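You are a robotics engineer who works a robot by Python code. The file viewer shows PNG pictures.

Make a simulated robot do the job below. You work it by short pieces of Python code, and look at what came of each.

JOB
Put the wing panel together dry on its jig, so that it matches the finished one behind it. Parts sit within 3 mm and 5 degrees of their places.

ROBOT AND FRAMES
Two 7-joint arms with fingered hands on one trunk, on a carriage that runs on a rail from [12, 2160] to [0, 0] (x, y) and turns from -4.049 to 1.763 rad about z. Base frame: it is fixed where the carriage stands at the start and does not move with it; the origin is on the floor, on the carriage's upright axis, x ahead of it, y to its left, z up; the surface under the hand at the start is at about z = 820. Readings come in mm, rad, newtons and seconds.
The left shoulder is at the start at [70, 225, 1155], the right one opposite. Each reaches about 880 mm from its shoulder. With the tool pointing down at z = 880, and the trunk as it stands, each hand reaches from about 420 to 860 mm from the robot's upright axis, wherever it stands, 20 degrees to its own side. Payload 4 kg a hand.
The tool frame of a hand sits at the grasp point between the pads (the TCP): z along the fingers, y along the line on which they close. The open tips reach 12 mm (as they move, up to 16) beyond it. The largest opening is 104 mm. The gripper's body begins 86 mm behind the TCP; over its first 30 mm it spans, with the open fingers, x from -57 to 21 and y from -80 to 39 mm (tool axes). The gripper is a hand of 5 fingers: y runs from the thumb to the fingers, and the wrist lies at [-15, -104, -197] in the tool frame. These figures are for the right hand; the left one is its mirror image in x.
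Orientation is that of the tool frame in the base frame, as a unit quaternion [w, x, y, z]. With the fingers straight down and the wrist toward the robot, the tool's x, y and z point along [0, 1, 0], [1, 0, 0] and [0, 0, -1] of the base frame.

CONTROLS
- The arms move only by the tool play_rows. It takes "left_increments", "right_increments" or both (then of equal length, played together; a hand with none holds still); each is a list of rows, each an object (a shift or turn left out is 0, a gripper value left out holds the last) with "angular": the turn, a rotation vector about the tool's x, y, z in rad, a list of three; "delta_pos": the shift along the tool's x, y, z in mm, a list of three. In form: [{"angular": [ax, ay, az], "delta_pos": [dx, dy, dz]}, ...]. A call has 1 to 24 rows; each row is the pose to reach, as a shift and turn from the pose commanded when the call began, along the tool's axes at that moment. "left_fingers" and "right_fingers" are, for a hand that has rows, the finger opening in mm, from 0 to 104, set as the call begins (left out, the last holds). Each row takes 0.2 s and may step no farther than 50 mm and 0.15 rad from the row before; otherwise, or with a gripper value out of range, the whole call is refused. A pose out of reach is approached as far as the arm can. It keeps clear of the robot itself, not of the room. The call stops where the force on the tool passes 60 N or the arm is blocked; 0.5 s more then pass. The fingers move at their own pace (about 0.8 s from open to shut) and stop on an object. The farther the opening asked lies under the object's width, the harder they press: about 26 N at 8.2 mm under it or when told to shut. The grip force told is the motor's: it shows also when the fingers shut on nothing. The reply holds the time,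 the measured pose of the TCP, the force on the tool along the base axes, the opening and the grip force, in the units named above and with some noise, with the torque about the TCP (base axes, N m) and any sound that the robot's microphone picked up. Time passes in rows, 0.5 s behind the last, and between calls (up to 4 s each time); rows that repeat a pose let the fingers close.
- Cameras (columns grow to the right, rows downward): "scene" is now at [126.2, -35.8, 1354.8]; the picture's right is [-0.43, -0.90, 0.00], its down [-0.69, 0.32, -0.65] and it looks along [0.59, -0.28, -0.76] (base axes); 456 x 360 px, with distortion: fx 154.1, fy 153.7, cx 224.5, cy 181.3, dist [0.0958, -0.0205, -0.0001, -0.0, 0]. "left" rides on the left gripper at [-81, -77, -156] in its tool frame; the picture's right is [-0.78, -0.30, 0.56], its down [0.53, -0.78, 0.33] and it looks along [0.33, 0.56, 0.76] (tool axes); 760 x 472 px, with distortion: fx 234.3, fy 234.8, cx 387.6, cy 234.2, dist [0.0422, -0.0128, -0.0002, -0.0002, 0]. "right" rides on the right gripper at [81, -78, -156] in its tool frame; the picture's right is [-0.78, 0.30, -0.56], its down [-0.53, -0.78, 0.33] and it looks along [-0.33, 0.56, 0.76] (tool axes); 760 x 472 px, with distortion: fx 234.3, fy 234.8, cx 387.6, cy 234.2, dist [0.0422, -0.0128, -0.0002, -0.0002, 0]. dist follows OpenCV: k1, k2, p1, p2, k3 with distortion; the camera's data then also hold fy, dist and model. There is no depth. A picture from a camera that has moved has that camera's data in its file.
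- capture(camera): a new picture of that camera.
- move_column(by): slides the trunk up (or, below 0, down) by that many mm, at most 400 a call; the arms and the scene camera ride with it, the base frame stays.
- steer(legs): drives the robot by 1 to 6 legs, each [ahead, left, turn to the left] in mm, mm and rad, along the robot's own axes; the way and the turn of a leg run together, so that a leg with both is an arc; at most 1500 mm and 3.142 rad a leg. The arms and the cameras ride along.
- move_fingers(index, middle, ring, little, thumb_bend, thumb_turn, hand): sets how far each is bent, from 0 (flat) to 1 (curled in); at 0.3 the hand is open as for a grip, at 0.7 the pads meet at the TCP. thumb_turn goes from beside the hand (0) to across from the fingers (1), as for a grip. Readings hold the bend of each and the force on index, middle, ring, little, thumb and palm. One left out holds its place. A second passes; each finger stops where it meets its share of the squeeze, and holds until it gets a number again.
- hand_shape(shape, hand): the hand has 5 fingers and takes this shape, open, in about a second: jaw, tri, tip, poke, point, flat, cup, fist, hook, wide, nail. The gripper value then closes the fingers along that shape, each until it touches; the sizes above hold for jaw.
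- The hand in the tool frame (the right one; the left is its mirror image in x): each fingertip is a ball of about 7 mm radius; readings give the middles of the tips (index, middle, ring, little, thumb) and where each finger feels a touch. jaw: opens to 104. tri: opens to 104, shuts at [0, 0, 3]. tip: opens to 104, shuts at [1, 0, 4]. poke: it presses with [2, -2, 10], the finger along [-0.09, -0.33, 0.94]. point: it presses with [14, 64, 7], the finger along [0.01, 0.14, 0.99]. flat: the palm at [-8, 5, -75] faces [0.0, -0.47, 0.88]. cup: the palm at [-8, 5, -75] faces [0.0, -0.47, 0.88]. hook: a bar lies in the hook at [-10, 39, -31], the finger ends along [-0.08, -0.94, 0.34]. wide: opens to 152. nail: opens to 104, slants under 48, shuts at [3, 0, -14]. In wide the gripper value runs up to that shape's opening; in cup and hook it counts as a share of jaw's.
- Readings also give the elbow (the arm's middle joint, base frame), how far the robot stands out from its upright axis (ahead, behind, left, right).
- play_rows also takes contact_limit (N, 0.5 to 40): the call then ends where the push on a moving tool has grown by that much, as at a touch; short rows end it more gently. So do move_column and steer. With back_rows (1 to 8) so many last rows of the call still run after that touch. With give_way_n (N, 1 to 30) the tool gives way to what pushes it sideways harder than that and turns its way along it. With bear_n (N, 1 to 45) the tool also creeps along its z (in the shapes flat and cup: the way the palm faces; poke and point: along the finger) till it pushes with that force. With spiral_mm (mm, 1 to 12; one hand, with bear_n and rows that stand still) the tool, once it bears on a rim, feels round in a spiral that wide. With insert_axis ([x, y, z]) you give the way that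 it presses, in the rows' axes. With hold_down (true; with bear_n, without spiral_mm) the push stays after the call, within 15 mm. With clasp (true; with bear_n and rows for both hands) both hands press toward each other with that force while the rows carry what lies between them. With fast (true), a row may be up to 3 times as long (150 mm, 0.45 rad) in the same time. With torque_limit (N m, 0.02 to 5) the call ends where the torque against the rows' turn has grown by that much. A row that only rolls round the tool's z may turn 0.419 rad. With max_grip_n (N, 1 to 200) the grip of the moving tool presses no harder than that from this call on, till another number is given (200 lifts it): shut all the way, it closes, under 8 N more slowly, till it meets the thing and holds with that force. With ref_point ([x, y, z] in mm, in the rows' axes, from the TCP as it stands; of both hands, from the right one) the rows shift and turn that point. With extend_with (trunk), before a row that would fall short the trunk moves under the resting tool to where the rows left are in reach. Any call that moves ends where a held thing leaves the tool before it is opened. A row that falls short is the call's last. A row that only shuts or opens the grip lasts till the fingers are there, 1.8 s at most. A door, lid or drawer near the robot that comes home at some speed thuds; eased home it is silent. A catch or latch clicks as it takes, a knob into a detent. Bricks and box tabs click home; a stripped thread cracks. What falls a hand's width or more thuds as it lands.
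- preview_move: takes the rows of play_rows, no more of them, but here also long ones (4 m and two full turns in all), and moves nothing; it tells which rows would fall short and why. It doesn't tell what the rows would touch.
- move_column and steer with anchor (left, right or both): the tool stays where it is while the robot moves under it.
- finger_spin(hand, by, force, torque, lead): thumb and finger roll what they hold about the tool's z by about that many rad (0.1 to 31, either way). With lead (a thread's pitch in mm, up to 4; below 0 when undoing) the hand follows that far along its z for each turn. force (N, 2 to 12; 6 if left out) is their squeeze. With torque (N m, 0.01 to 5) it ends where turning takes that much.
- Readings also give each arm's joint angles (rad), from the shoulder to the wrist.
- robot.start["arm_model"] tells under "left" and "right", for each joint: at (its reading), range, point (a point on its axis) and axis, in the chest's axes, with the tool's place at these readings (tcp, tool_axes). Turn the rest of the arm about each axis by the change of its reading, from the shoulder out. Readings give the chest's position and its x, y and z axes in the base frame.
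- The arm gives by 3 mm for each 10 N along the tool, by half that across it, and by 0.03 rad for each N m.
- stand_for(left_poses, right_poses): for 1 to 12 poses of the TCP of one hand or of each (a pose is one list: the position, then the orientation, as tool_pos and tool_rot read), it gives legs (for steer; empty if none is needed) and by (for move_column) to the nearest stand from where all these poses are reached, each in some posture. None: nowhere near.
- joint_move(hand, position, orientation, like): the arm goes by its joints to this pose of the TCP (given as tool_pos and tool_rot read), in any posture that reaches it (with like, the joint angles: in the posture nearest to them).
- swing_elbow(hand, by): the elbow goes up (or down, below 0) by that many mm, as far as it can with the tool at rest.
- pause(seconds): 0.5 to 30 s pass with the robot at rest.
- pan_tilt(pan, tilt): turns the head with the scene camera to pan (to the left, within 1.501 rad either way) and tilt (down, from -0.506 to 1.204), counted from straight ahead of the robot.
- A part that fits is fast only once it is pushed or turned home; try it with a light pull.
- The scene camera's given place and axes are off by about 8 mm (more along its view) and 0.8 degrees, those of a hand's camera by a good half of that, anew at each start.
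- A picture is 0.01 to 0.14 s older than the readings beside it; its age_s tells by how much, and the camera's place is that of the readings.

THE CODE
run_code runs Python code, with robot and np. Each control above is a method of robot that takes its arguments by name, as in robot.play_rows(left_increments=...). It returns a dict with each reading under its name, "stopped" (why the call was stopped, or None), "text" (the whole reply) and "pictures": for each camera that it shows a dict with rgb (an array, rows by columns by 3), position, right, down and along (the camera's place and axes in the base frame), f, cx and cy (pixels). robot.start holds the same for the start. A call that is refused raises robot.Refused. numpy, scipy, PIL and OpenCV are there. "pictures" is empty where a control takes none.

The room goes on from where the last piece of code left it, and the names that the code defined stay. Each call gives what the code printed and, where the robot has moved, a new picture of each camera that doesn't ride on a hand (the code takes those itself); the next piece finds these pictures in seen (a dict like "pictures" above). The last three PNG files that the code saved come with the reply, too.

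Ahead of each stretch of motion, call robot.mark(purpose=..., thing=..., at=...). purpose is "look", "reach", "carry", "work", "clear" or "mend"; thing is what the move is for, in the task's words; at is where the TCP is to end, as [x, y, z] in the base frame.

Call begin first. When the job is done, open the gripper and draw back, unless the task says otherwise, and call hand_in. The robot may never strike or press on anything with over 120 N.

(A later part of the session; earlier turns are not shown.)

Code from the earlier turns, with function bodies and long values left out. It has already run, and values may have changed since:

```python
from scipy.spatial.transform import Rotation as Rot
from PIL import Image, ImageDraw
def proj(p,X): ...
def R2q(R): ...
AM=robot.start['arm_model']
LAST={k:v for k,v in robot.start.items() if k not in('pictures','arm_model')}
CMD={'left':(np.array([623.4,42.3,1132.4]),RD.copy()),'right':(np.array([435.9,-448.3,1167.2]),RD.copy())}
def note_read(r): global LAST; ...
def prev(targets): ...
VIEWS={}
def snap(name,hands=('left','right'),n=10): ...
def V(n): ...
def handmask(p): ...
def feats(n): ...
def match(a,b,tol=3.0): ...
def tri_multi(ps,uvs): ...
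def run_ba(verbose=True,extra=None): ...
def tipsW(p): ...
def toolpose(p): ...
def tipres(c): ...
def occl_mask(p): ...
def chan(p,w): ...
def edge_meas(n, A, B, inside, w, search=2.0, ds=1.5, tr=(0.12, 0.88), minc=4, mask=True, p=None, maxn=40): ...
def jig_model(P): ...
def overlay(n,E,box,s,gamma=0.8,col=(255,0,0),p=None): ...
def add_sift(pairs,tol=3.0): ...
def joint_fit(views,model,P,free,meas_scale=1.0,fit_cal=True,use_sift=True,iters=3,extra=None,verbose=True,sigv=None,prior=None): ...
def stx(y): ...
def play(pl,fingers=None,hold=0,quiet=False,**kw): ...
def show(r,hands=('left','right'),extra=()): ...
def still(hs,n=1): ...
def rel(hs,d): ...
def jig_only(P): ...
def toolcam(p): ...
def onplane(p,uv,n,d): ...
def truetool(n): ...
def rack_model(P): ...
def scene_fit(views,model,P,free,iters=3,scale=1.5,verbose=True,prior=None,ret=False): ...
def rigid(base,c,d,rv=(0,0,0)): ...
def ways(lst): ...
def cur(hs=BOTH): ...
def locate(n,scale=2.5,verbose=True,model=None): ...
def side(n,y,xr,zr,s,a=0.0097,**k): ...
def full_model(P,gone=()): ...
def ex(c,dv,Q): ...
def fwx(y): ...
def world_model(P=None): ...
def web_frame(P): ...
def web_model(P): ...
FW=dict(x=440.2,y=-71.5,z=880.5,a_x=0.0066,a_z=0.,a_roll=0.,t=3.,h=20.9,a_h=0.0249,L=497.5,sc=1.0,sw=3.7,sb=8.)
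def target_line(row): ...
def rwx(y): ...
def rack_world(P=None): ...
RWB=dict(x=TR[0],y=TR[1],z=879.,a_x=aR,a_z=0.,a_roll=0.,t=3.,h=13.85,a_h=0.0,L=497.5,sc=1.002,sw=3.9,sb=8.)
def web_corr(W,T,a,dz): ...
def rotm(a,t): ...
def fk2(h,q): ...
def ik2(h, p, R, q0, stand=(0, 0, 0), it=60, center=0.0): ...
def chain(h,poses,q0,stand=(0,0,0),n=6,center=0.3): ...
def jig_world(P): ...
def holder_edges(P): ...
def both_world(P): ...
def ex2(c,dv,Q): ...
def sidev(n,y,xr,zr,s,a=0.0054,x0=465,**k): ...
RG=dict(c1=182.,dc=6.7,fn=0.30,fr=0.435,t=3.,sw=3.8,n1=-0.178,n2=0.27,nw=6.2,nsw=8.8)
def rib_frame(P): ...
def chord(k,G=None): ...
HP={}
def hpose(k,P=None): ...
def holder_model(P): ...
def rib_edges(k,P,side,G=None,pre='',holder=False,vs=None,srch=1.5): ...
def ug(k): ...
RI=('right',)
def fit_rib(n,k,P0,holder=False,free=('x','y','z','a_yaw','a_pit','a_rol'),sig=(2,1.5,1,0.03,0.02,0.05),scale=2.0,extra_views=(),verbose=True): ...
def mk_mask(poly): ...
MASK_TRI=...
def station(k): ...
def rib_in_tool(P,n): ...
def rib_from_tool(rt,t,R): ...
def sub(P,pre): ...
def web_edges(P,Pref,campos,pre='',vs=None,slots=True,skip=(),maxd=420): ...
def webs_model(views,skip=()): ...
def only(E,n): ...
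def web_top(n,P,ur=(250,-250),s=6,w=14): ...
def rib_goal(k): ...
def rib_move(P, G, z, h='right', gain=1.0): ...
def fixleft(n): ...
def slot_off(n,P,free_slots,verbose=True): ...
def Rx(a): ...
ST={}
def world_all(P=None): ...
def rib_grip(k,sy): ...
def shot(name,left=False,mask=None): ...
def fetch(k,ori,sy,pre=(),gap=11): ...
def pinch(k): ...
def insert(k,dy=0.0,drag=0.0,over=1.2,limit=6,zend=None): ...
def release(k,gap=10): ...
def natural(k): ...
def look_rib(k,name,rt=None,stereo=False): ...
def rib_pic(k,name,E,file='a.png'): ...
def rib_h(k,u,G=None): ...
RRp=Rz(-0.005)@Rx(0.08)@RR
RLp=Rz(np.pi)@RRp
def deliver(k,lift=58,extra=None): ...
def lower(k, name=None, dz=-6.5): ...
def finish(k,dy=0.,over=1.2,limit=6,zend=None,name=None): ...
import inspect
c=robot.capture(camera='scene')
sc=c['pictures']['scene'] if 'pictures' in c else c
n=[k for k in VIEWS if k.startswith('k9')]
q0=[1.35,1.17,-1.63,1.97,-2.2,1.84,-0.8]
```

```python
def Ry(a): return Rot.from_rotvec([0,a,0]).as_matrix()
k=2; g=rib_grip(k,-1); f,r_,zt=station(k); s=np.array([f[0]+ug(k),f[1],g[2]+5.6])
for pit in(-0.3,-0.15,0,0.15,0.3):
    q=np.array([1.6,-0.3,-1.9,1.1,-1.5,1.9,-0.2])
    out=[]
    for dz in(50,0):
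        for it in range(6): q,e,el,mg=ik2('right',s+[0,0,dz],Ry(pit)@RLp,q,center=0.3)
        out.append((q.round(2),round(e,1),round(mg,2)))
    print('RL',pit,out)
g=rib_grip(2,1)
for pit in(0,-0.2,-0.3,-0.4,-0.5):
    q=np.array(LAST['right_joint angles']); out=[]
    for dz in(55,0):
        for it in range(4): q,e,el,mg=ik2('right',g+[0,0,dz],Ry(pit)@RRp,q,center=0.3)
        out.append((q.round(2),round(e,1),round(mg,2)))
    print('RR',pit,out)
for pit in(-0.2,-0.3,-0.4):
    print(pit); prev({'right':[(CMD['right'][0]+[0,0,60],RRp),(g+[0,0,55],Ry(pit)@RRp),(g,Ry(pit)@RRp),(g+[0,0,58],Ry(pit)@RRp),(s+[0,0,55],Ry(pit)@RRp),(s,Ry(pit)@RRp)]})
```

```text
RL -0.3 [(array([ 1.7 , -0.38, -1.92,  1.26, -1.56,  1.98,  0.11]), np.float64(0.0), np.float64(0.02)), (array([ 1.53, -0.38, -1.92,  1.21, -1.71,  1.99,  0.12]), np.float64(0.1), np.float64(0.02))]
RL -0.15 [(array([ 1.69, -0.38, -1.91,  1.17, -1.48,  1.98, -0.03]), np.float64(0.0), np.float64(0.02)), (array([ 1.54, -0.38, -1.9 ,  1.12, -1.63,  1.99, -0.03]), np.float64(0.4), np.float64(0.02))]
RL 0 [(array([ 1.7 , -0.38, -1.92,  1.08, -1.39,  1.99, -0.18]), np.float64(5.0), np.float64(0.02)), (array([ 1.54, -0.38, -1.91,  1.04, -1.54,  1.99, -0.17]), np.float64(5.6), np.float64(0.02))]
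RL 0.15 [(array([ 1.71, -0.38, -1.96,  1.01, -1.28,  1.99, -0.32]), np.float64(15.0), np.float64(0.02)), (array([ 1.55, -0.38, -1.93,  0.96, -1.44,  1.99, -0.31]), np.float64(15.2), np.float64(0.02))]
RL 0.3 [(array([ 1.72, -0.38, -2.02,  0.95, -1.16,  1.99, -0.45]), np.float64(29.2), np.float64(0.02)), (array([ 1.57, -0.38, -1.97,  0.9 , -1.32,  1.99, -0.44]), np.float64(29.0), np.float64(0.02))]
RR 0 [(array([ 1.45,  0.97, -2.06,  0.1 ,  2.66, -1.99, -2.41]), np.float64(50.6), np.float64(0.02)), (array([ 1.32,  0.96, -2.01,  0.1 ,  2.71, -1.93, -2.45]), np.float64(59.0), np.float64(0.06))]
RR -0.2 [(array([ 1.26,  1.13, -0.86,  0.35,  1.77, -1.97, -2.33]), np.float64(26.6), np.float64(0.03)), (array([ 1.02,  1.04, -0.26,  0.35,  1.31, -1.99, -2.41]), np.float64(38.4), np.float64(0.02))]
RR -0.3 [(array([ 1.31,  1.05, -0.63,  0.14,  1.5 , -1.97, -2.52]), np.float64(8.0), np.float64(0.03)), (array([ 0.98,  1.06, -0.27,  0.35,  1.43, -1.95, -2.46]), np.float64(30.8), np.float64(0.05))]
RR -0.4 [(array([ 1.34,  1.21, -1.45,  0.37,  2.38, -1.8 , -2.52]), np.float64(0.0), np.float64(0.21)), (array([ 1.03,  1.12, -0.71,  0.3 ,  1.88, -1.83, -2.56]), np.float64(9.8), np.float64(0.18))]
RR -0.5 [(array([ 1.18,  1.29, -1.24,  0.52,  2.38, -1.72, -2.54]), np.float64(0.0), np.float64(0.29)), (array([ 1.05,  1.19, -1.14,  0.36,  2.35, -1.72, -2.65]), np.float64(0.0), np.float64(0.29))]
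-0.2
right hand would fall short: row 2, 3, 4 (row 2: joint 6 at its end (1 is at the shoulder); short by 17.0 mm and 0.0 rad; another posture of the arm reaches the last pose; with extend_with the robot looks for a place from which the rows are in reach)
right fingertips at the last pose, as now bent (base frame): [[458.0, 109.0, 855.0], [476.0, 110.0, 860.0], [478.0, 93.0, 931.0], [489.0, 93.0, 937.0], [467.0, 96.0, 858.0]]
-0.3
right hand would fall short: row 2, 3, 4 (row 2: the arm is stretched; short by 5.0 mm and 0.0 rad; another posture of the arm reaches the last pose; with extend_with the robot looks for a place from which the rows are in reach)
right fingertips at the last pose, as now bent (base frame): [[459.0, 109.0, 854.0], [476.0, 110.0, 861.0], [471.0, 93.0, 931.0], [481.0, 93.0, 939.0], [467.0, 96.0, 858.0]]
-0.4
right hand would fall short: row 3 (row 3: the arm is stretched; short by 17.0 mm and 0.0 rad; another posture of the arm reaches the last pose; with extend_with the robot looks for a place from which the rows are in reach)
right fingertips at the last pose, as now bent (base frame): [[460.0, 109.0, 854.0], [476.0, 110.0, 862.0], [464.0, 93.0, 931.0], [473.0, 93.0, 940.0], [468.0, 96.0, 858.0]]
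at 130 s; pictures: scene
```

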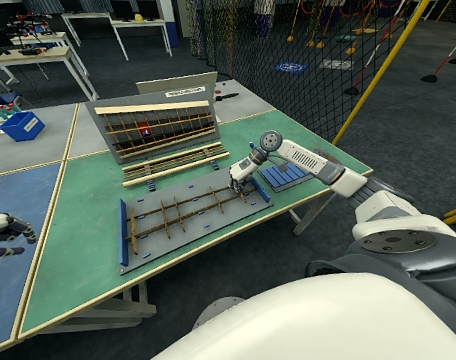

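```python
p=CMD['right'][0]
qa,e,el,mg=ik2('right',[p[0],p[1],925],RRp,LAST['right_joint angles'],center=0.0); print(qa.round(2),e)
g=rib_grip(5,-1)
qb,e,el,mg=ik2('right',[g[0],g[1],925],RLp,[1.81,1.43,-2.04,1.33,-2.23,1.34,-1.51]); print(qb.round(2),e)
for f in np.linspace(0,1,11):
    q=qa+(qb-qa)*f; P,R,pts,_=fk2('right',q); P=P+[0,0,1155]
    print(round(f,1),P.round(0),'z axis',R[:,2].round(2),'cam',(P+R@[81,-78,-156]).round(0),'wrist',(pts[5]+[0,0,1155]).round(0))
```

```text
[ 0.65  0.99 -0.48  1.85  1.79 -1.51 -0.94] 8.072882043277196e-09
[ 1.85  1.44 -2.02  1.34 -2.23  1.38 -1.54] 4.248400349669871e-07
0.0 [ 458. -247.  925.] z axis [ 0.    0.08 -1.  ] cam [ 377. -337. 1074.] wrist [ 472. -367. 1113.]
0.1 [ 569. -307.  918.] z axis [ 0.39 -0.21 -0.9 ] cam [ 420. -340. 1035.] wrist [ 485. -370. 1115.]
0.2 [ 659. -380.  965.] z axis [ 0.69 -0.47 -0.55] cam [ 472. -376. 1012.] wrist [ 495. -379. 1117.]
0.3 [ 712. -426. 1048.] z axis [ 0.84 -0.54 -0.05] cam [ 522. -431. 1019.] wrist [ 503. -394. 1119.]
0.4 [ 730. -428. 1126.] z axis [ 0.85 -0.32  0.41] cam [ 560. -484. 1056.] wrist [ 507. -416. 1120.]
0.5 [ 724. -398. 1159.] z axis [0.79 0.11 0.61] cam [ 582. -518. 1106.] wrist [ 507. -442. 1122.]
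0.6 [ 705. -375. 1129.] z axis [0.7  0.55 0.46] cam [ 592. -530. 1146.] wrist [ 504. -473. 1123.]
0.7 [ 676. -396. 1051.] z axis [0.62 0.78 0.02] cam [ 594. -533. 1158.] wrist [ 496. -507. 1124.]
0.8 [ 630. -479.  967.] z axis [ 0.51  0.7  -0.5 ] cam [ 589. -547. 1142.] wrist [ 483. -543. 1123.]
0.9 [ 557. -605.  917.] z axis [ 0.3   0.36 -0.88] cam [ 573. -584. 1108.] wrist [ 466. -579. 1120.]
1.0 [ 459. -734.  925.] z axis [-0.   -0.08 -1.  ] cam [ 540. -645. 1074.] wrist [ 444. -615. 1113.]
at 130 s; pictures: none, as the robot has not moved
```

```python
p,R=CMD['right']
robot.mark(purpose='clear',thing='rib 9',at=[float(p[0]),float(p[1]),930.])
r=play({'right':[(p+[0,0,z],R) for z in(1.0,2.5,8,20,42,65,77)]},fingers={'right':11})
g=rib_grip(5,-1); robot.mark(purpose='reach',thing='rib 5',at=list(map(float,g)))
try:
    r=note_read(robot.joint_move(hand='right',position=[float(g[0]),float(g[1]),925.],orientation=list(map(float,R2q(RLp))),like=list(map(float,qb))))
    CMD['right']=(np.array([g[0],g[1],925.]),RLp); show(r,RI); print(r['right_joint angles'])
except robot.Refused as e: print('refused',e)
```

```text
t 131.6 stopped: None
  right [458.9, -246.2, 929.7] cmd [ 458.  -246.7  929.6] rot [ 0.002  0.    -0.001] F [0.3, 0.4, -0.4] T [0.0, 0.0, -0.01] gap 12.1 grip 0.0 ff [0.1, 0.0, 0.0, 0.0, 0.0, 0.1]
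t 138.1 stopped: None
  right [459.4, -734.5, 924.3] cmd [ 458.9 -734.5  925. ] rot [ 0.002 -0.004 -0.001] F [-0.6, -0.2, 0.7] T [0.03, -0.02, -0.01] gap 12.1 grip 0.1 ff [0.0, 0.0, 0.1, 0.0, 0.1, 0.0]
[1.588, 1.449, -1.735, 1.342, -2.269, 1.393, -1.552]
at 138 s; pictures: scene
```

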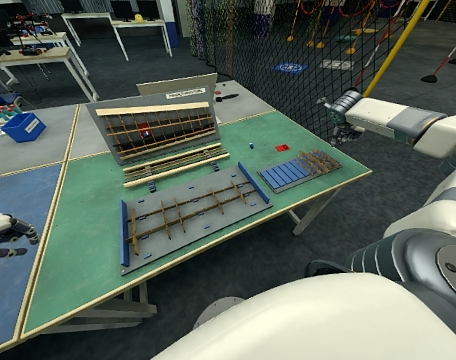

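```python
snap('k5h',RI); VIEWS['k5h_r']['free']=MASK_TRI
Image.fromarray(np.clip(VIEWS['k5h_r']['rgb'],0,255).astype(np.uint8)).resize((1520,944),Image.LANCZOS).save('b.png')
```

```text
k5h right cam in tool [  81.   -78.8 -156.5] cam-cmd [  81.   -78.4 -156.3] [ 0.6691 -0.6729 -2.5087]
at 138 s; pictures: b.png
```

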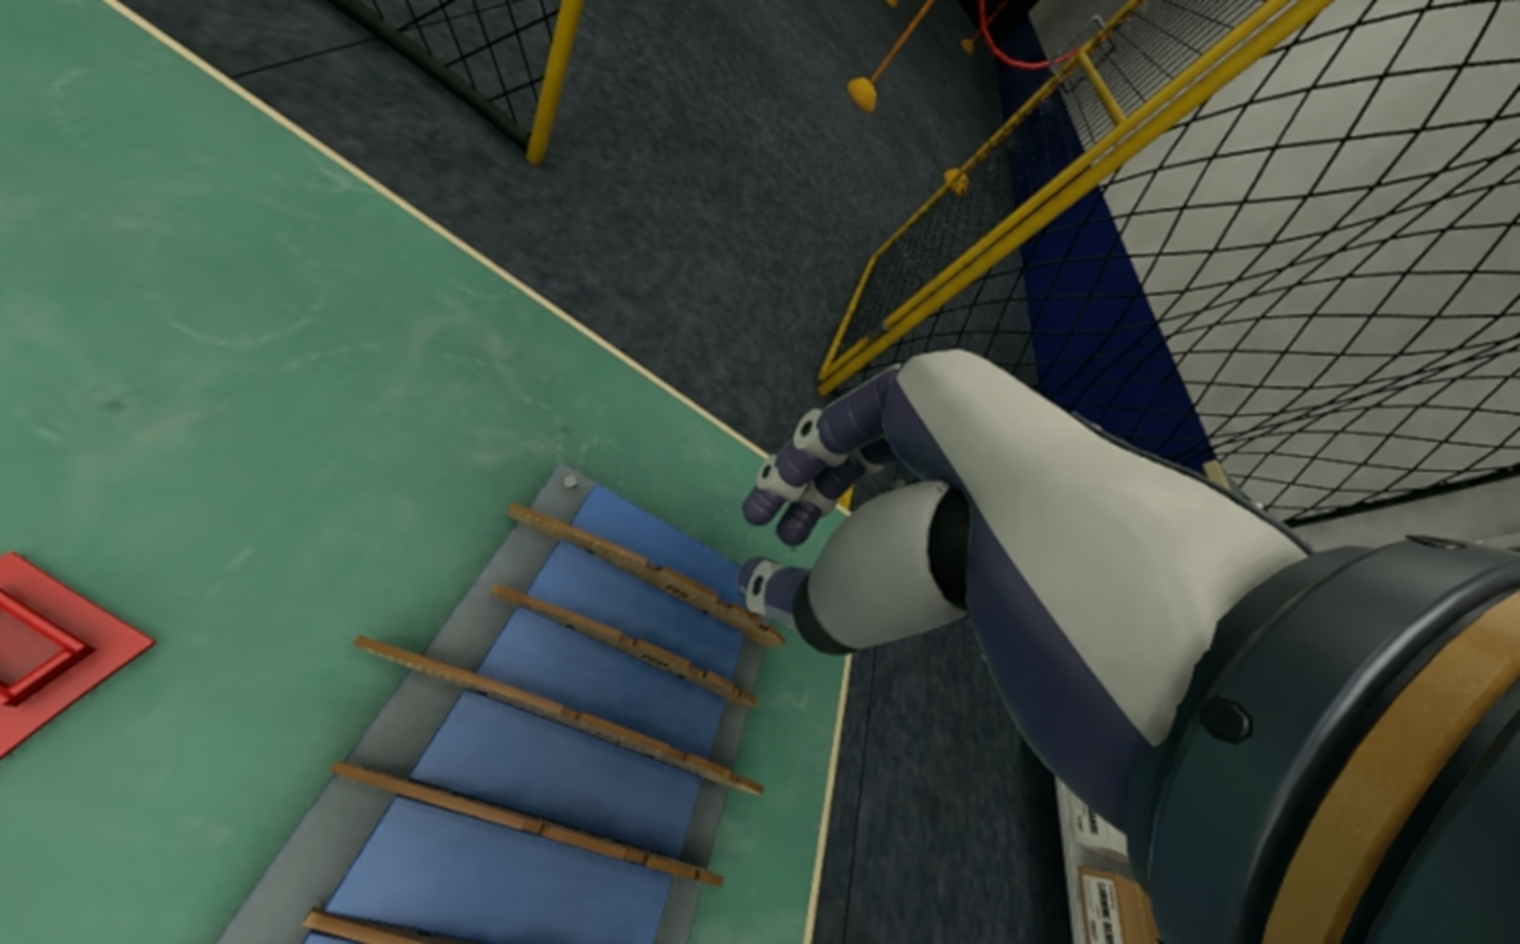

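```python
n='k5h_r'
locate(n,model=world_all)
E={}
for k in(5,8,2,6,10):
    E.update(rib_edges(k,hpose(k),1 if VIEWS[n]['position'][1]>HP[f'y{k}'] else -1,None,f'{k}_',True))
overlay(n,E,(140,420,220,472),5,gamma=0.7).save('a.png')
for k in(5,8,2,6):
    P1,E1=fit_rib(n,k,hpose(k),True,sig=(1,1,0.3,0.01,0.003,0.05),scale=2.5); print(k,hpose(k))
```

```text
k5h_r dv [-0.1  0.2  0.3] [ 2.  -4.8  2.7] tool [ 457.88 -734.1   925.29] -cmd [-1.01  0.36  0.29] [-0.0015  0.0032 -0.0005] edges 20 med 0.12
{'x': (437.1, 0.11), 'y': (-734.29, 0.12), 'z': (829.15, 0.26), 'a_yaw': (-0.0048, 0.0013), 'a_pit': (-0.0002, 0.003), 'a_rol': (-0.0033, 0.0045)}
5 {'x': 437.41700000000003, 'y': -734.95, 'z': np.float64(829.1200101230583), 'a_yaw': np.float64(-0.004643243645197442), 'a_pit': 0.0, 'a_rol': 0.0}
{'x': (437.66, 0.15), 'y': (-700.07, 0.18), 'z': (829.86, 0.7), 'a_yaw': (-0.0047, 0.0011), 'a_pit': (-0.0002, 0.003), 'a_rol': (-0.0061, 0.0064)}
8 {'x': 437.60400000000004, 'y': -700.9, 'z': np.float64(829.1200101230583), 'a_yaw': np.float64(-0.004643243645197442), 'a_pit': 0.0, 'a_rol': 0.0}
{'x': (436.77, 0.13), 'y': (-666.3, 0.07), 'z': (829.11, 0.29), 'a_yaw': (-0.0065, 0.0006), 'a_pit': (-0.0004, 0.0031), 'a_rol': (-0.0002, 0.0028)}
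2 {'x': 437.791, 'y': -666.8499999999999, 'z': np.float64(829.1200101230583), 'a_yaw': np.float64(-0.004643243645197442), 'a_pit': 0.0, 'a_rol': 0.0}
{'x': (437.27, 0.14), 'y': (-631.95, 0.07), 'z': (829.02, 0.42), 'a_yaw': (-0.0068, 0.0007), 'a_pit': (0.0003, 0.0031), 'a_rol': (-0.0099, 0.0027)}
6 {'x': 437.978, 'y': -632.8, 'z': np.float64(829.1200101230583), 'a_yaw': np.float64(-0.004643243645197442), 'a_pit': 0.0, 'a_rol': 0.0}
at 138 s; pictures: a.png
```

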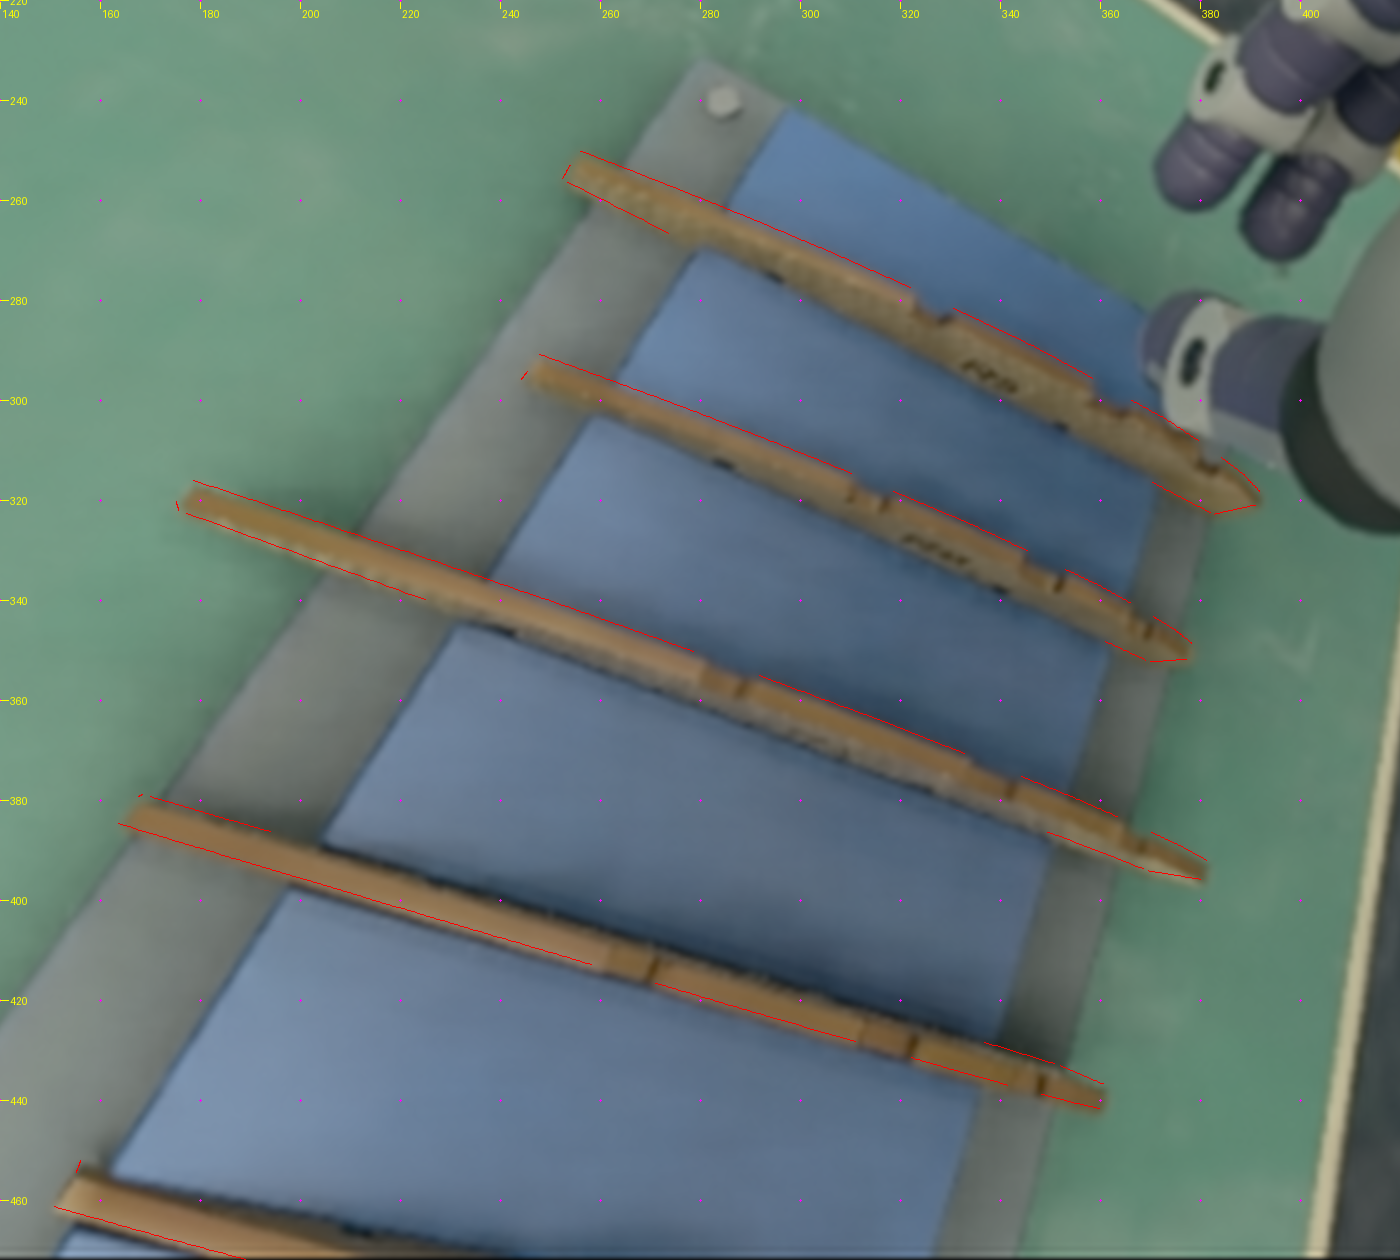

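```python
for k,y in((5,-734.4),(8,-700.3),(2,-666.3),(6,-632.2),(10,-598.2)): HP[f'y{k}']=y; HP[f'x{k}']-=0.4
k=5; g=rib_grip(k,-1); robot.mark(purpose='reach',thing='rib 5',at=list(map(float,g)))
r=play({'right':[(g+[0,0,z],RLp) for z in(62,40,20,9,5,2,0)]})
assert not r['stopped']
E=pinch(5)
overlay('k5a_r',E,(200,500,150,400),4.5,gamma=0.7).save('a.png')
```

```text
t 139.8 stopped: None
  right [459.0, -733.3, 851.3] cmd [ 458.5 -733.9  852.3] rot [ 0.002 -0.004 -0.001] F [0.3, -0.3, 1.2] T [-0.02, 0.0, 0.0] gap 12.1 grip 0.1 ff [0.0, 0.1, 0.0, 0.0, 0.1, 0.1]
t 141.2 stopped: None
  right [458.9, -733.4, 851.2] cmd [ 458.5 -733.9  852.3] rot [ 0.002 -0.004 -0.001] F [-0.6, -2.2, 0.3] T [-0.03, -0.06, -0.01] gap 0.0 grip 7.3 ff [5.9, 2.6, 0.1, 0.0, 6.9, 0.0]
  * left_mean force [-0.19, 0.06, -0.15]
  * right_mean force [-0.17, -0.44, 0.45]
  * right_touch [[8.6, 0.9, 4.8], [-9.6, 0.3, 3.8], None, None, [0.3, -2.5, 2.1]]
k5a right cam in tool [  80.4  -77.4 -156.9] cam-cmd [  80.3  -77.6 -156.3] [ 0.6704 -0.672  -2.5085]
k5a_r dv [-0.9  0.3  0.9] [ 1.9 -3.2  1.2] tool [ 457.3  -734.35  851.53] -cmd [-1.19 -0.44 -0.8 ] [-0.0009  0.0021 -0.0012] edges 16 med 0.09
{'x': (437.01, 0.1), 'y': (-736.1, 0.48), 'z': (829.14, 0.3), 'a_yaw': (-0.0033, 0.0045), 'a_pit': (-0.0, 0.0029), 'a_rol': (0.1331, 0.0097)}
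in tool [-20.2   0.1  22.5]
at 141 s; pictures: scene, a.png
```

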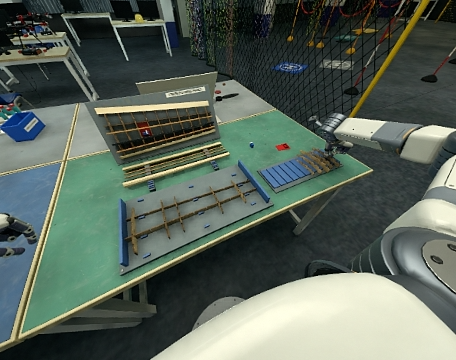

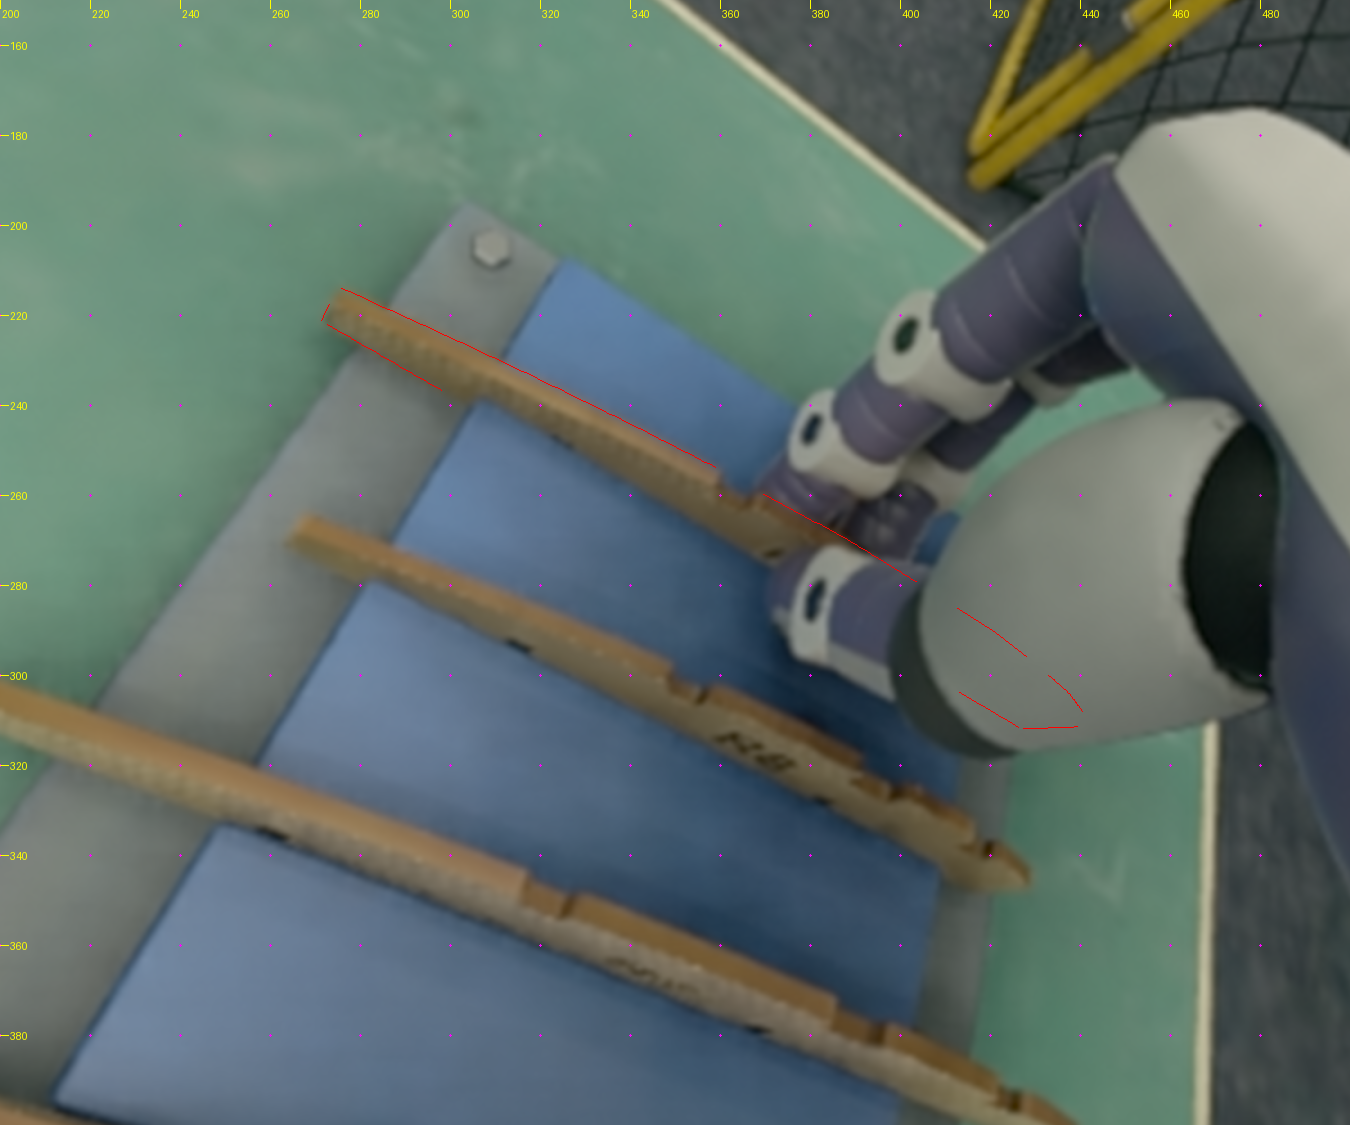

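```python
p0=CMD['right'][0]; f,r_,zt=station(5); s=np.array([f[0]+ug(5),f[1],858.])
r=prev({'right':[(p0+[0,0,58],RLp),(s+[0,0,55],RLp),(s,RLp)]})
if 'short' not in r['text']:
    E=deliver(5); print(LAST['right_joint angles'])
    slot_off('k5b_r',FW,[2,5,6,8]); slot_off('k5b_r',RWB,[2,5,6,8])
    rib_pic(5,'k5b',E)
```

```text
every row is in reach
right fingertips at the last pose, as now bent (base frame): [[470.0, -53.0, 854.0], [452.0, -53.0, 856.0], [436.0, -35.0, 916.0], [425.0, -33.0, 923.0], [461.0, -39.0, 854.0]]
t 147.4 stopped: None
  right [457.3, -48.0, 878.8] cmd [458.6 -47.5 881. ] rot [0.004 0.002 0.004] F [-0.5, 0.3, -0.3] T [0.0, 0.01, 0.0] gap 0.0 grip 7.9 ff [4.0, 3.3, 0.0, 0.0, 7.3, 0.0]
  * right_touch [[9.7, -0.2, 3.4], [-9.1, 2.1, 3.3], None, None, [0.2, -2.0, 2.5]]
k5b left cam in tool [ -80.5  -78.5 -155.2] cam-cmd [ -80.9  -79.9 -155.6] [0.6786 0.6771 2.5084]
k5b right cam in tool [  82.3  -77.5 -155.8] cam-cmd [  81.   -76.9 -153.7] [ 0.6703 -0.6715 -2.5038]
k5b_r dv [ 0.8  0.1 -1.2] [ 3.1 -3.1  4. ] tool [457.44 -48.22 880.49] -cmd [-1.13 -0.72 -0.53] [0.0015 0.0061 0.0042] edges 29 med 0.21
pred {'x': 437.03, 'y': -47.347, 'z': 858.002, 'a_yaw': -0.005, 'a_pit': -0.006, 'a_rol': -0.001}
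{'x': (436.35, 0.27), 'y': (-44.97, 0.52), 'z': (857.96, 0.61), 'a_yaw': (-0.0007, 0.0082), 'a_pit': (-0.0064, 0.0117), 'a_rol': (0.0483, 0.0119)}
rib  {'x': 436.349, 'y': -44.966, 'z': 857.965, 'a_yaw': -0.001, 'a_pit': -0.006, 'a_rol': 0.048}
goal {'x': 439.104, 'y': -46.581, 'z': 834.689, 'a_yaw': -0.01, 'a_pit': 0.0, 'a_rol': 0.0} web top 856.2
[1.784, 0.003, -2.077, 1.614, -1.396, 1.791, -0.061]
k5b_r []
k5b_r []
at 147 s; pictures: scene, a.png
```

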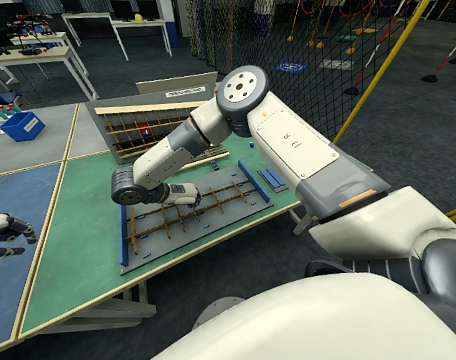

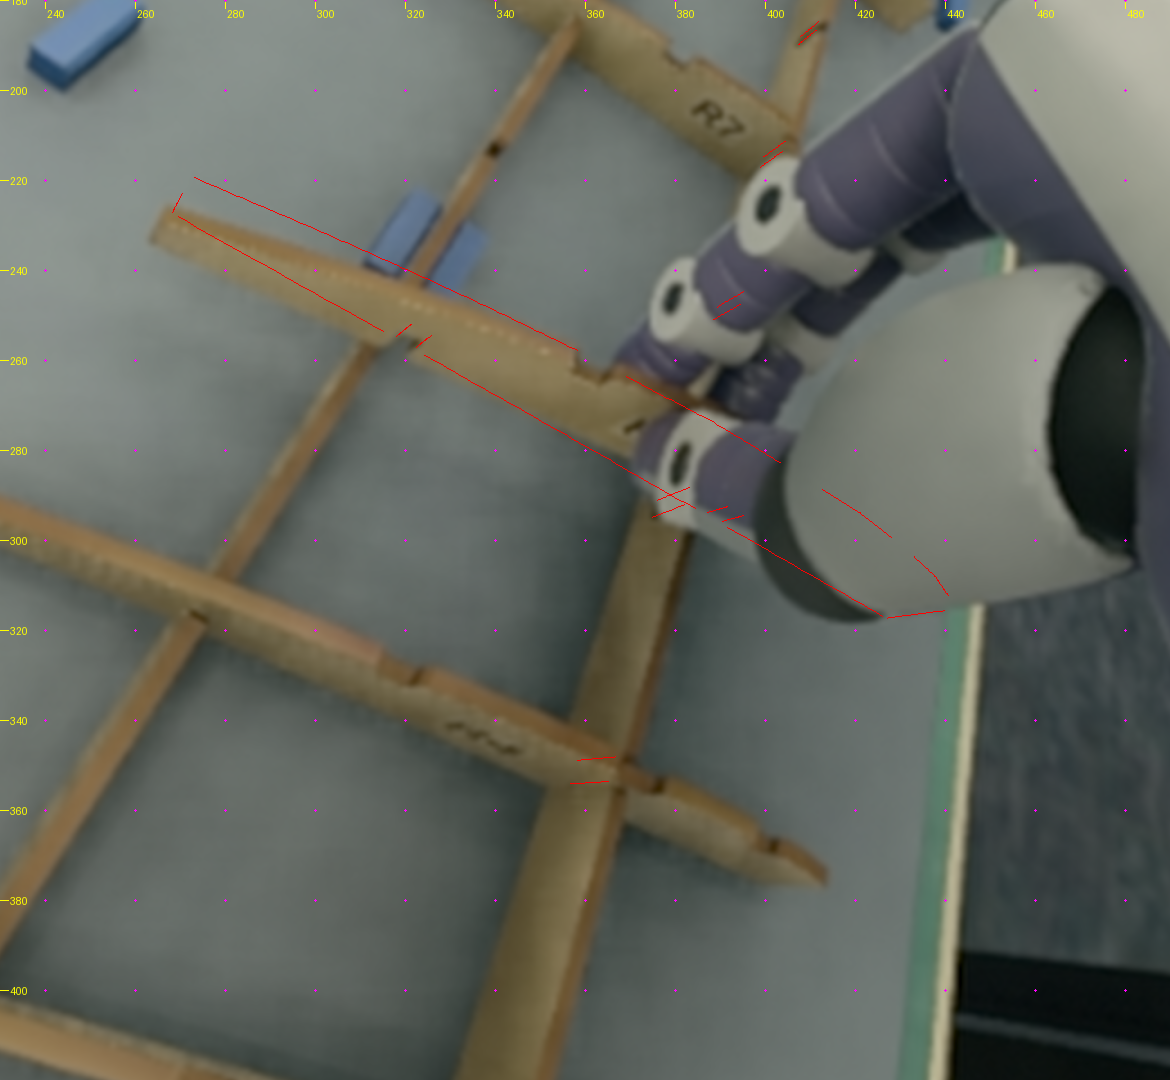

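```python
n='k5b_r'
best=[]
for yaw in(0.06,0.09,0.12):
  for rol in(0.0,0.1):
    P0=dict(x=436.8,y=-47.0-20*yaw-20*rol,z=858.0,a_yaw=yaw,a_pit=-0.006,a_rol=rol)
    P,E=fit_rib(n,5,P0,sig=(1,2,0.6,0.05,0.02,0.08),scale=3)
ST[5].update(Pb=P,nb=n)
rib_pic(5,'k5b',E)
print(LAST['right_fingertips'],LAST['right_bend'])
```

```text
{'x': (437.43, 0.09), 'y': (-49.13, 0.32), 'z': (857.94, 0.6), 'a_yaw': (0.0883, 0.0058), 'a_pit': (-0.0219, 0.011), 'a_rol': (0.0054, 0.0047)}
{'x': (437.43, 0.1), 'y': (-49.16, 0.34), 'z': (857.88, 0.65), 'a_yaw': (0.0888, 0.006), 'a_pit': (-0.021, 0.0114), 'a_rol': (0.0055, 0.0047)}
{'x': (437.43, 0.1), 'y': (-49.15, 0.32), 'z': (857.91, 0.61), 'a_yaw': (0.0887, 0.0059), 'a_pit': (-0.0212, 0.0111), 'a_rol': (0.0054, 0.0047)}
{'x': (437.44, 0.1), 'y': (-49.18, 0.35), 'z': (857.86, 0.67), 'a_yaw': (0.0891, 0.0061), 'a_pit': (-0.0204, 0.0116), 'a_rol': (0.0055, 0.0047)}
{'x': (437.44, 0.1), 'y': (-49.17, 0.35), 'z': (857.86, 0.66), 'a_yaw': (0.0892, 0.0061), 'a_pit': (-0.0203, 0.0116), 'a_rol': (0.0054, 0.0047)}
{'x': (437.44, 0.1), 'y': (-49.19, 0.36), 'z': (857.84, 0.7), 'a_yaw': (0.0894, 0.0063), 'a_pit': (-0.0199, 0.0119), 'a_rol': (0.0055, 0.0048)}
[[8.8, 4.5, 5.2], [-9.0, 7.4, 4.0], [-24.6, -5.3, -66.1], [-37.4, -5.1, -71.0], [-0.4, -7.4, 2.4]] [0.69, 0.7, 1.0, 1.0, 0.7, 1.0]
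at 147 s; pictures: a.png
```

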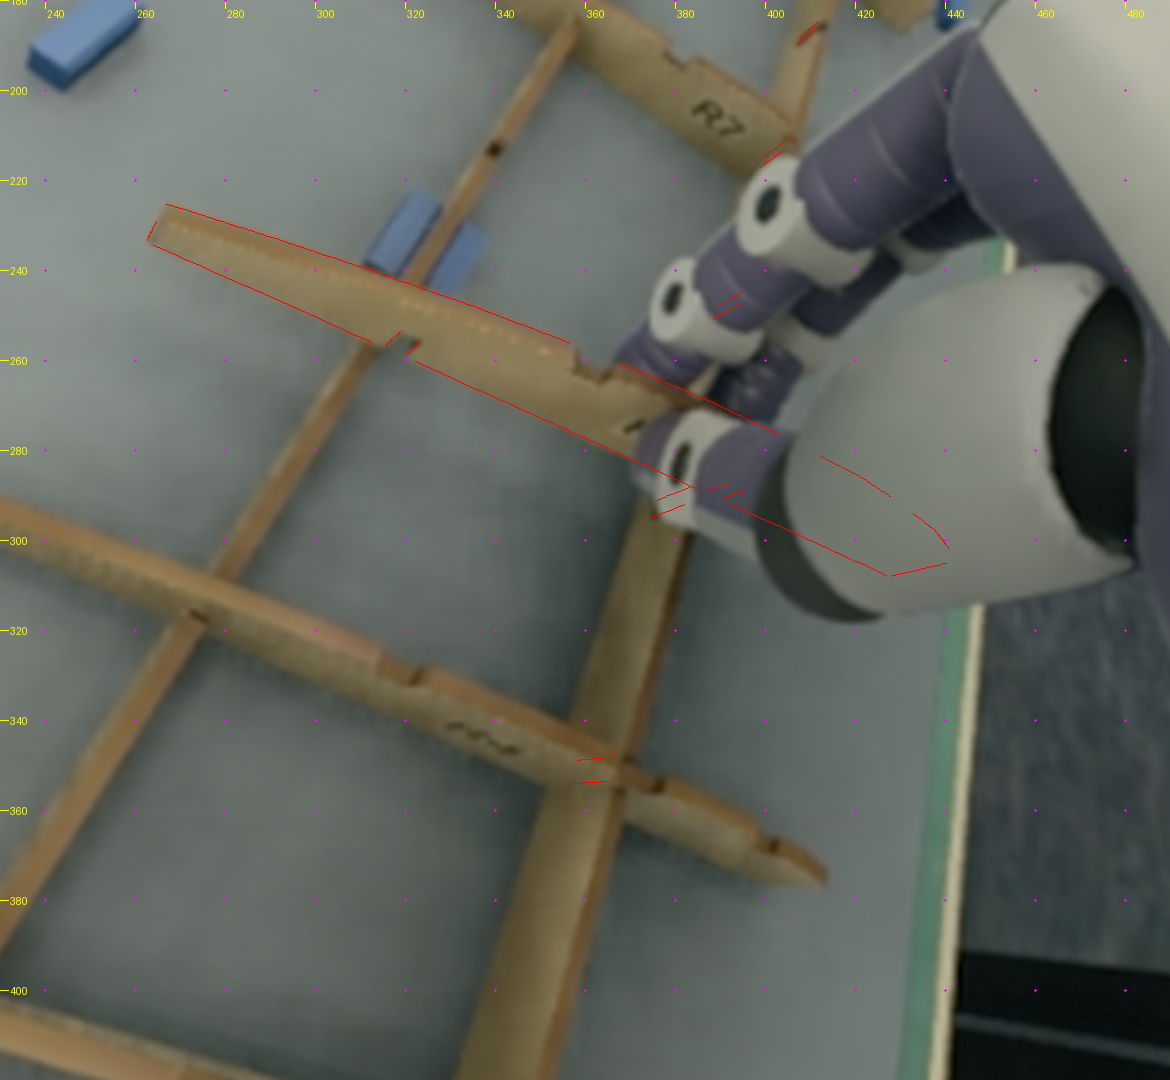

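```python
P0=dict(P,a_pit=-0.008)
P,E=fit_rib(n,5,P0,sig=(1,2,0.6,0.05,0.008,0.08),scale=2)
ST[5].update(Pb=P,nb=n)
El=rib_edges(5,P,1)
uv=proj(V('k5b_l'),np.array([470,-47,865.])); print(uv)
Ew=webs_model(['k5b_l'])({**{'F'+a:v for a,v in FW.items()},**{'R'+a:v for a,v in RWB.items()}})
u,v=uv.astype(int)
overlay('k5b_l',{**El,**{a:b for a,b in Ew.items() if 'slot' in a}},(max(u-110,0),max(u-110,0)+220,max(v-90,0),max(v-90,0)+180),6,gamma=0.7).save('a.png')
Ew=webs_model([n])({**{'F'+a:v for a,v in FW.items()},**{'R'+a:v for a,v in RWB.items()}}); print(list(Ew))
overlay(n,{**Ew},(200,460,80,472),3.5,gamma=0.7).save('b.png')
```

```text
{'x': (437.48, 0.12), 'y': (-49.34, 0.56), 'z': (857.53, 1.12), 'a_yaw': (0.0923, 0.0082), 'a_pit': (-0.0141, 0.0161), 'a_rol': (0.0051, 0.0051)}
[520.25661147  17.33847188]
['k5b_rFbot0', 'k5b_rFtopfar0', 'k5b_rFtopnear0', 'k5b_rFtopfar1', 'k5b_rFtopnear1', 'k5b_rFbot2', 'k5b_rFtopfar2', 'k5b_rFtopnear2', 'k5b_rFbot3', 'k5b_rFtopfar3', 'k5b_rFtopnear3', 'k5b_rFbot4', 'k5b_rFtopfar4', 'k5b_rFtopnear4', 'k5b_rFtopfar5', 'k5b_rFtopnear5', 'k5b_rFbot6', 'k5b_rFtopfar6', 'k5b_rFtopnear6', 'k5b_rFbot7', 'k5b_rFtopfar7', 'k5b_rFtopnear7', 'k5b_rFbot8', 'k5b_rFtopfar8', 'k5b_rFtopnear8', 'k5b_rFtopfar9', 'k5b_rFtopnear9', 'k5b_rFslot01', 'k5b_rFslot0-1', 'k5b_rFslot11', 'k5b_rFslot1-1', 'k5b_rFslot21', 'k5b_rFslot2-1', 'k5b_rFslot31', 'k5b_rFslot3-1', 'k5b_rFslot41', 'k5b_rFslot4-1', 'k5b_rFslot51', 'k5b_rFslot5-1', 'k5b_rFslot61', 'k5b_rFslot6-1', 'k5b_rFslot71', 'k5b_rFslot7-1', 'k5b_rRtopfar0', 'k5b_rRtopnear0', 'k5b_rRtopfar1', 'k5b_rRtopnear1', 'k5b_rRtopfar2', 'k5b_rRtopnear2', 'k5b_rRtopfar3', 'k5b_rRtopnear3', 'k5b_rRtopfar4', 'k5b_rRtopnear4', 'k5b_rRtopfar5', 'k5b_rRtopnear5', 'k5b_rRtopfar6', 'k5b_rRtopnear6', 'k5b_rRtopfar7', 'k5b_rRtopnear7',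 'k5b_rRtopfar8', 'k5b_rRtopnear8', 'k5b_rRtopfar9', 'k5b_rRtopnear9', 'k5b_rRtopfar10', 'k5b_rRtopnear10']
at 147 s; pictures: a.png, b.png
```

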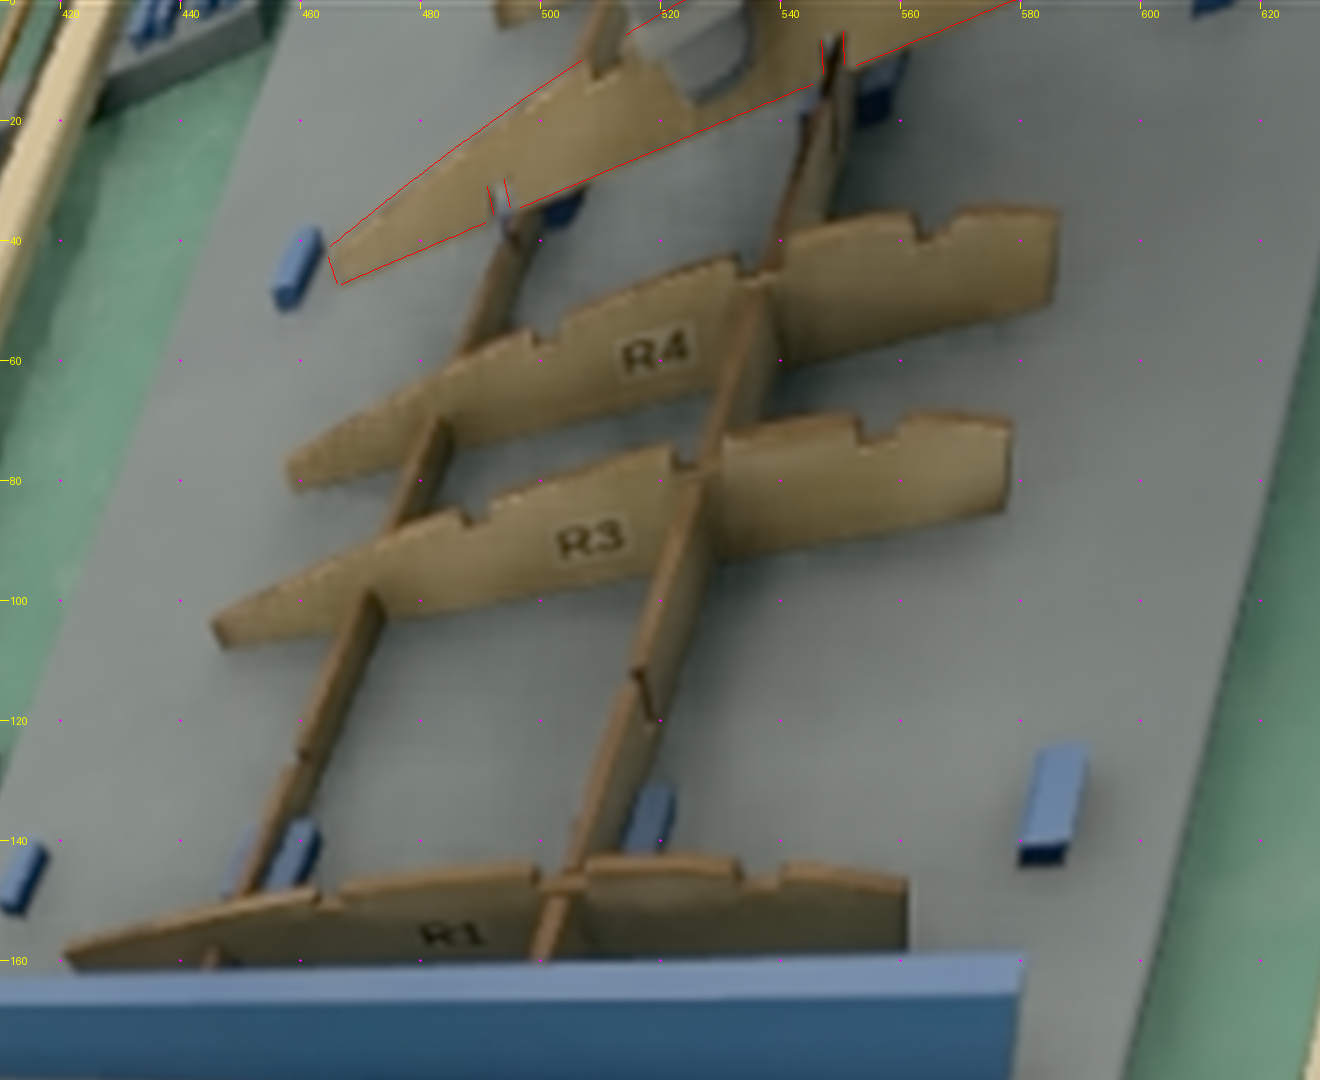

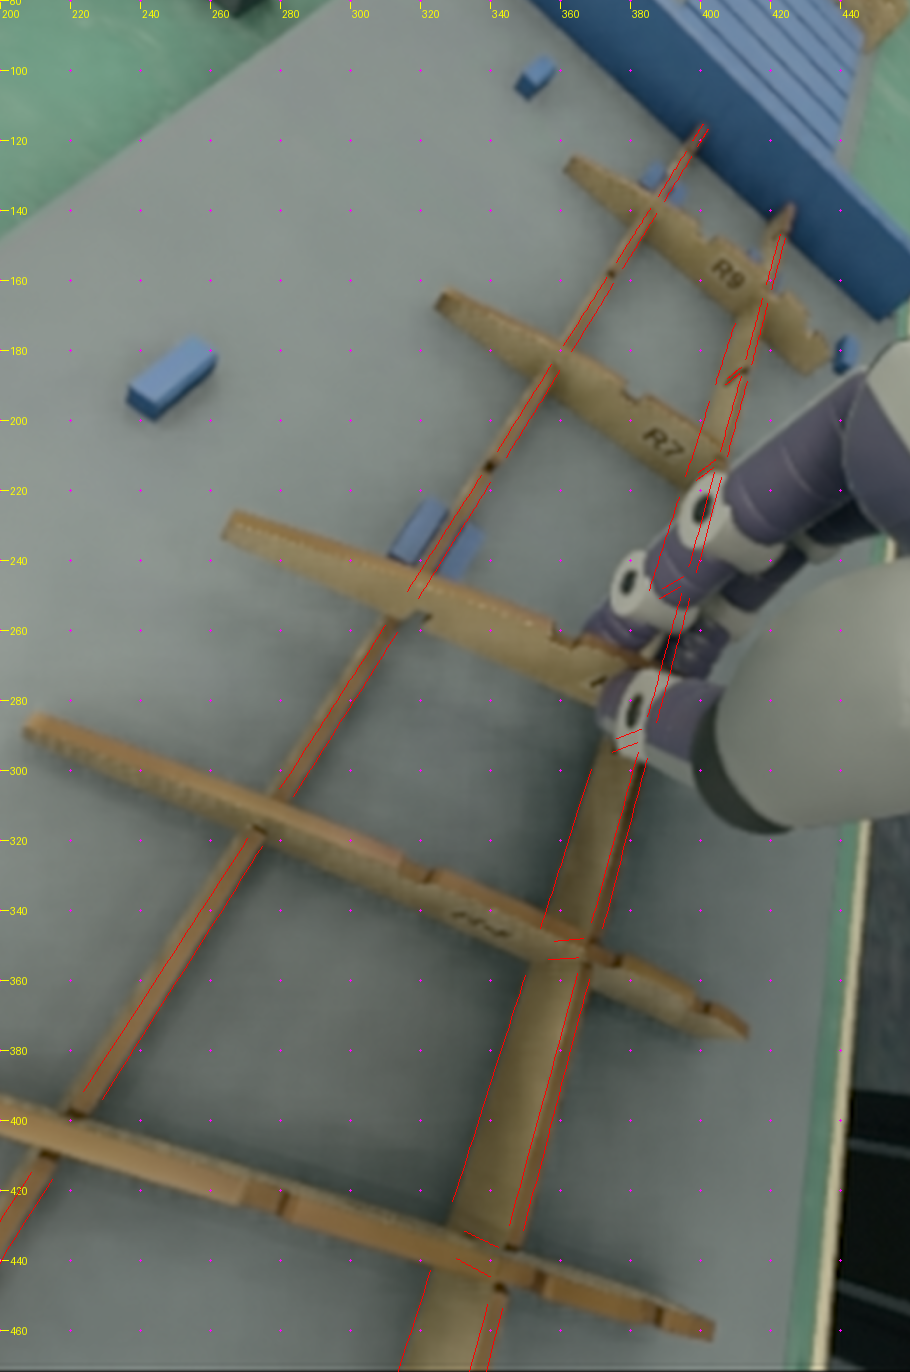

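```python
P,E=fit_rib(n,5,dict(P),extra_views=['k5b_l'],sig=(1,2,0.6,0.05,0.02,0.08),scale=1.5)
ST[5].update(Pb=P,nb=n)
def web_dx(n):
    Q={**{'F'+a:v for a,v in FW.items()},**{'R'+a:v for a,v in RWB.items()}}
    m=lambda Q:{a:b for a,b in webs_model([n])(Q).items() if 'top' in a}
    scene_fit([n],m,Q,['Fx','Rx'],iters=3,scale=1.5,verbose=False)
    print('web dx',round(Q['Fx']-FW['x'],2),round(Q['Rx']-RWB['x'],2)); return Q['Fx']-FW['x'],Q['Rx']-RWB['x']
web_dx(n); web_dx('k9b_r')
```

```text
{'x': (437.45, 0.08), 'y': (-49.45, 0.18), 'z': (857.18, 0.18), 'a_yaw': (0.0905, 0.0024), 'a_pit': (-0.0168, 0.0026), 'a_rol': (0.0024, 0.0042)}
web dx -0.31 0.59
web dx -0.32 0.32
at 147 s; pictures: none, as the robot has not moved
```

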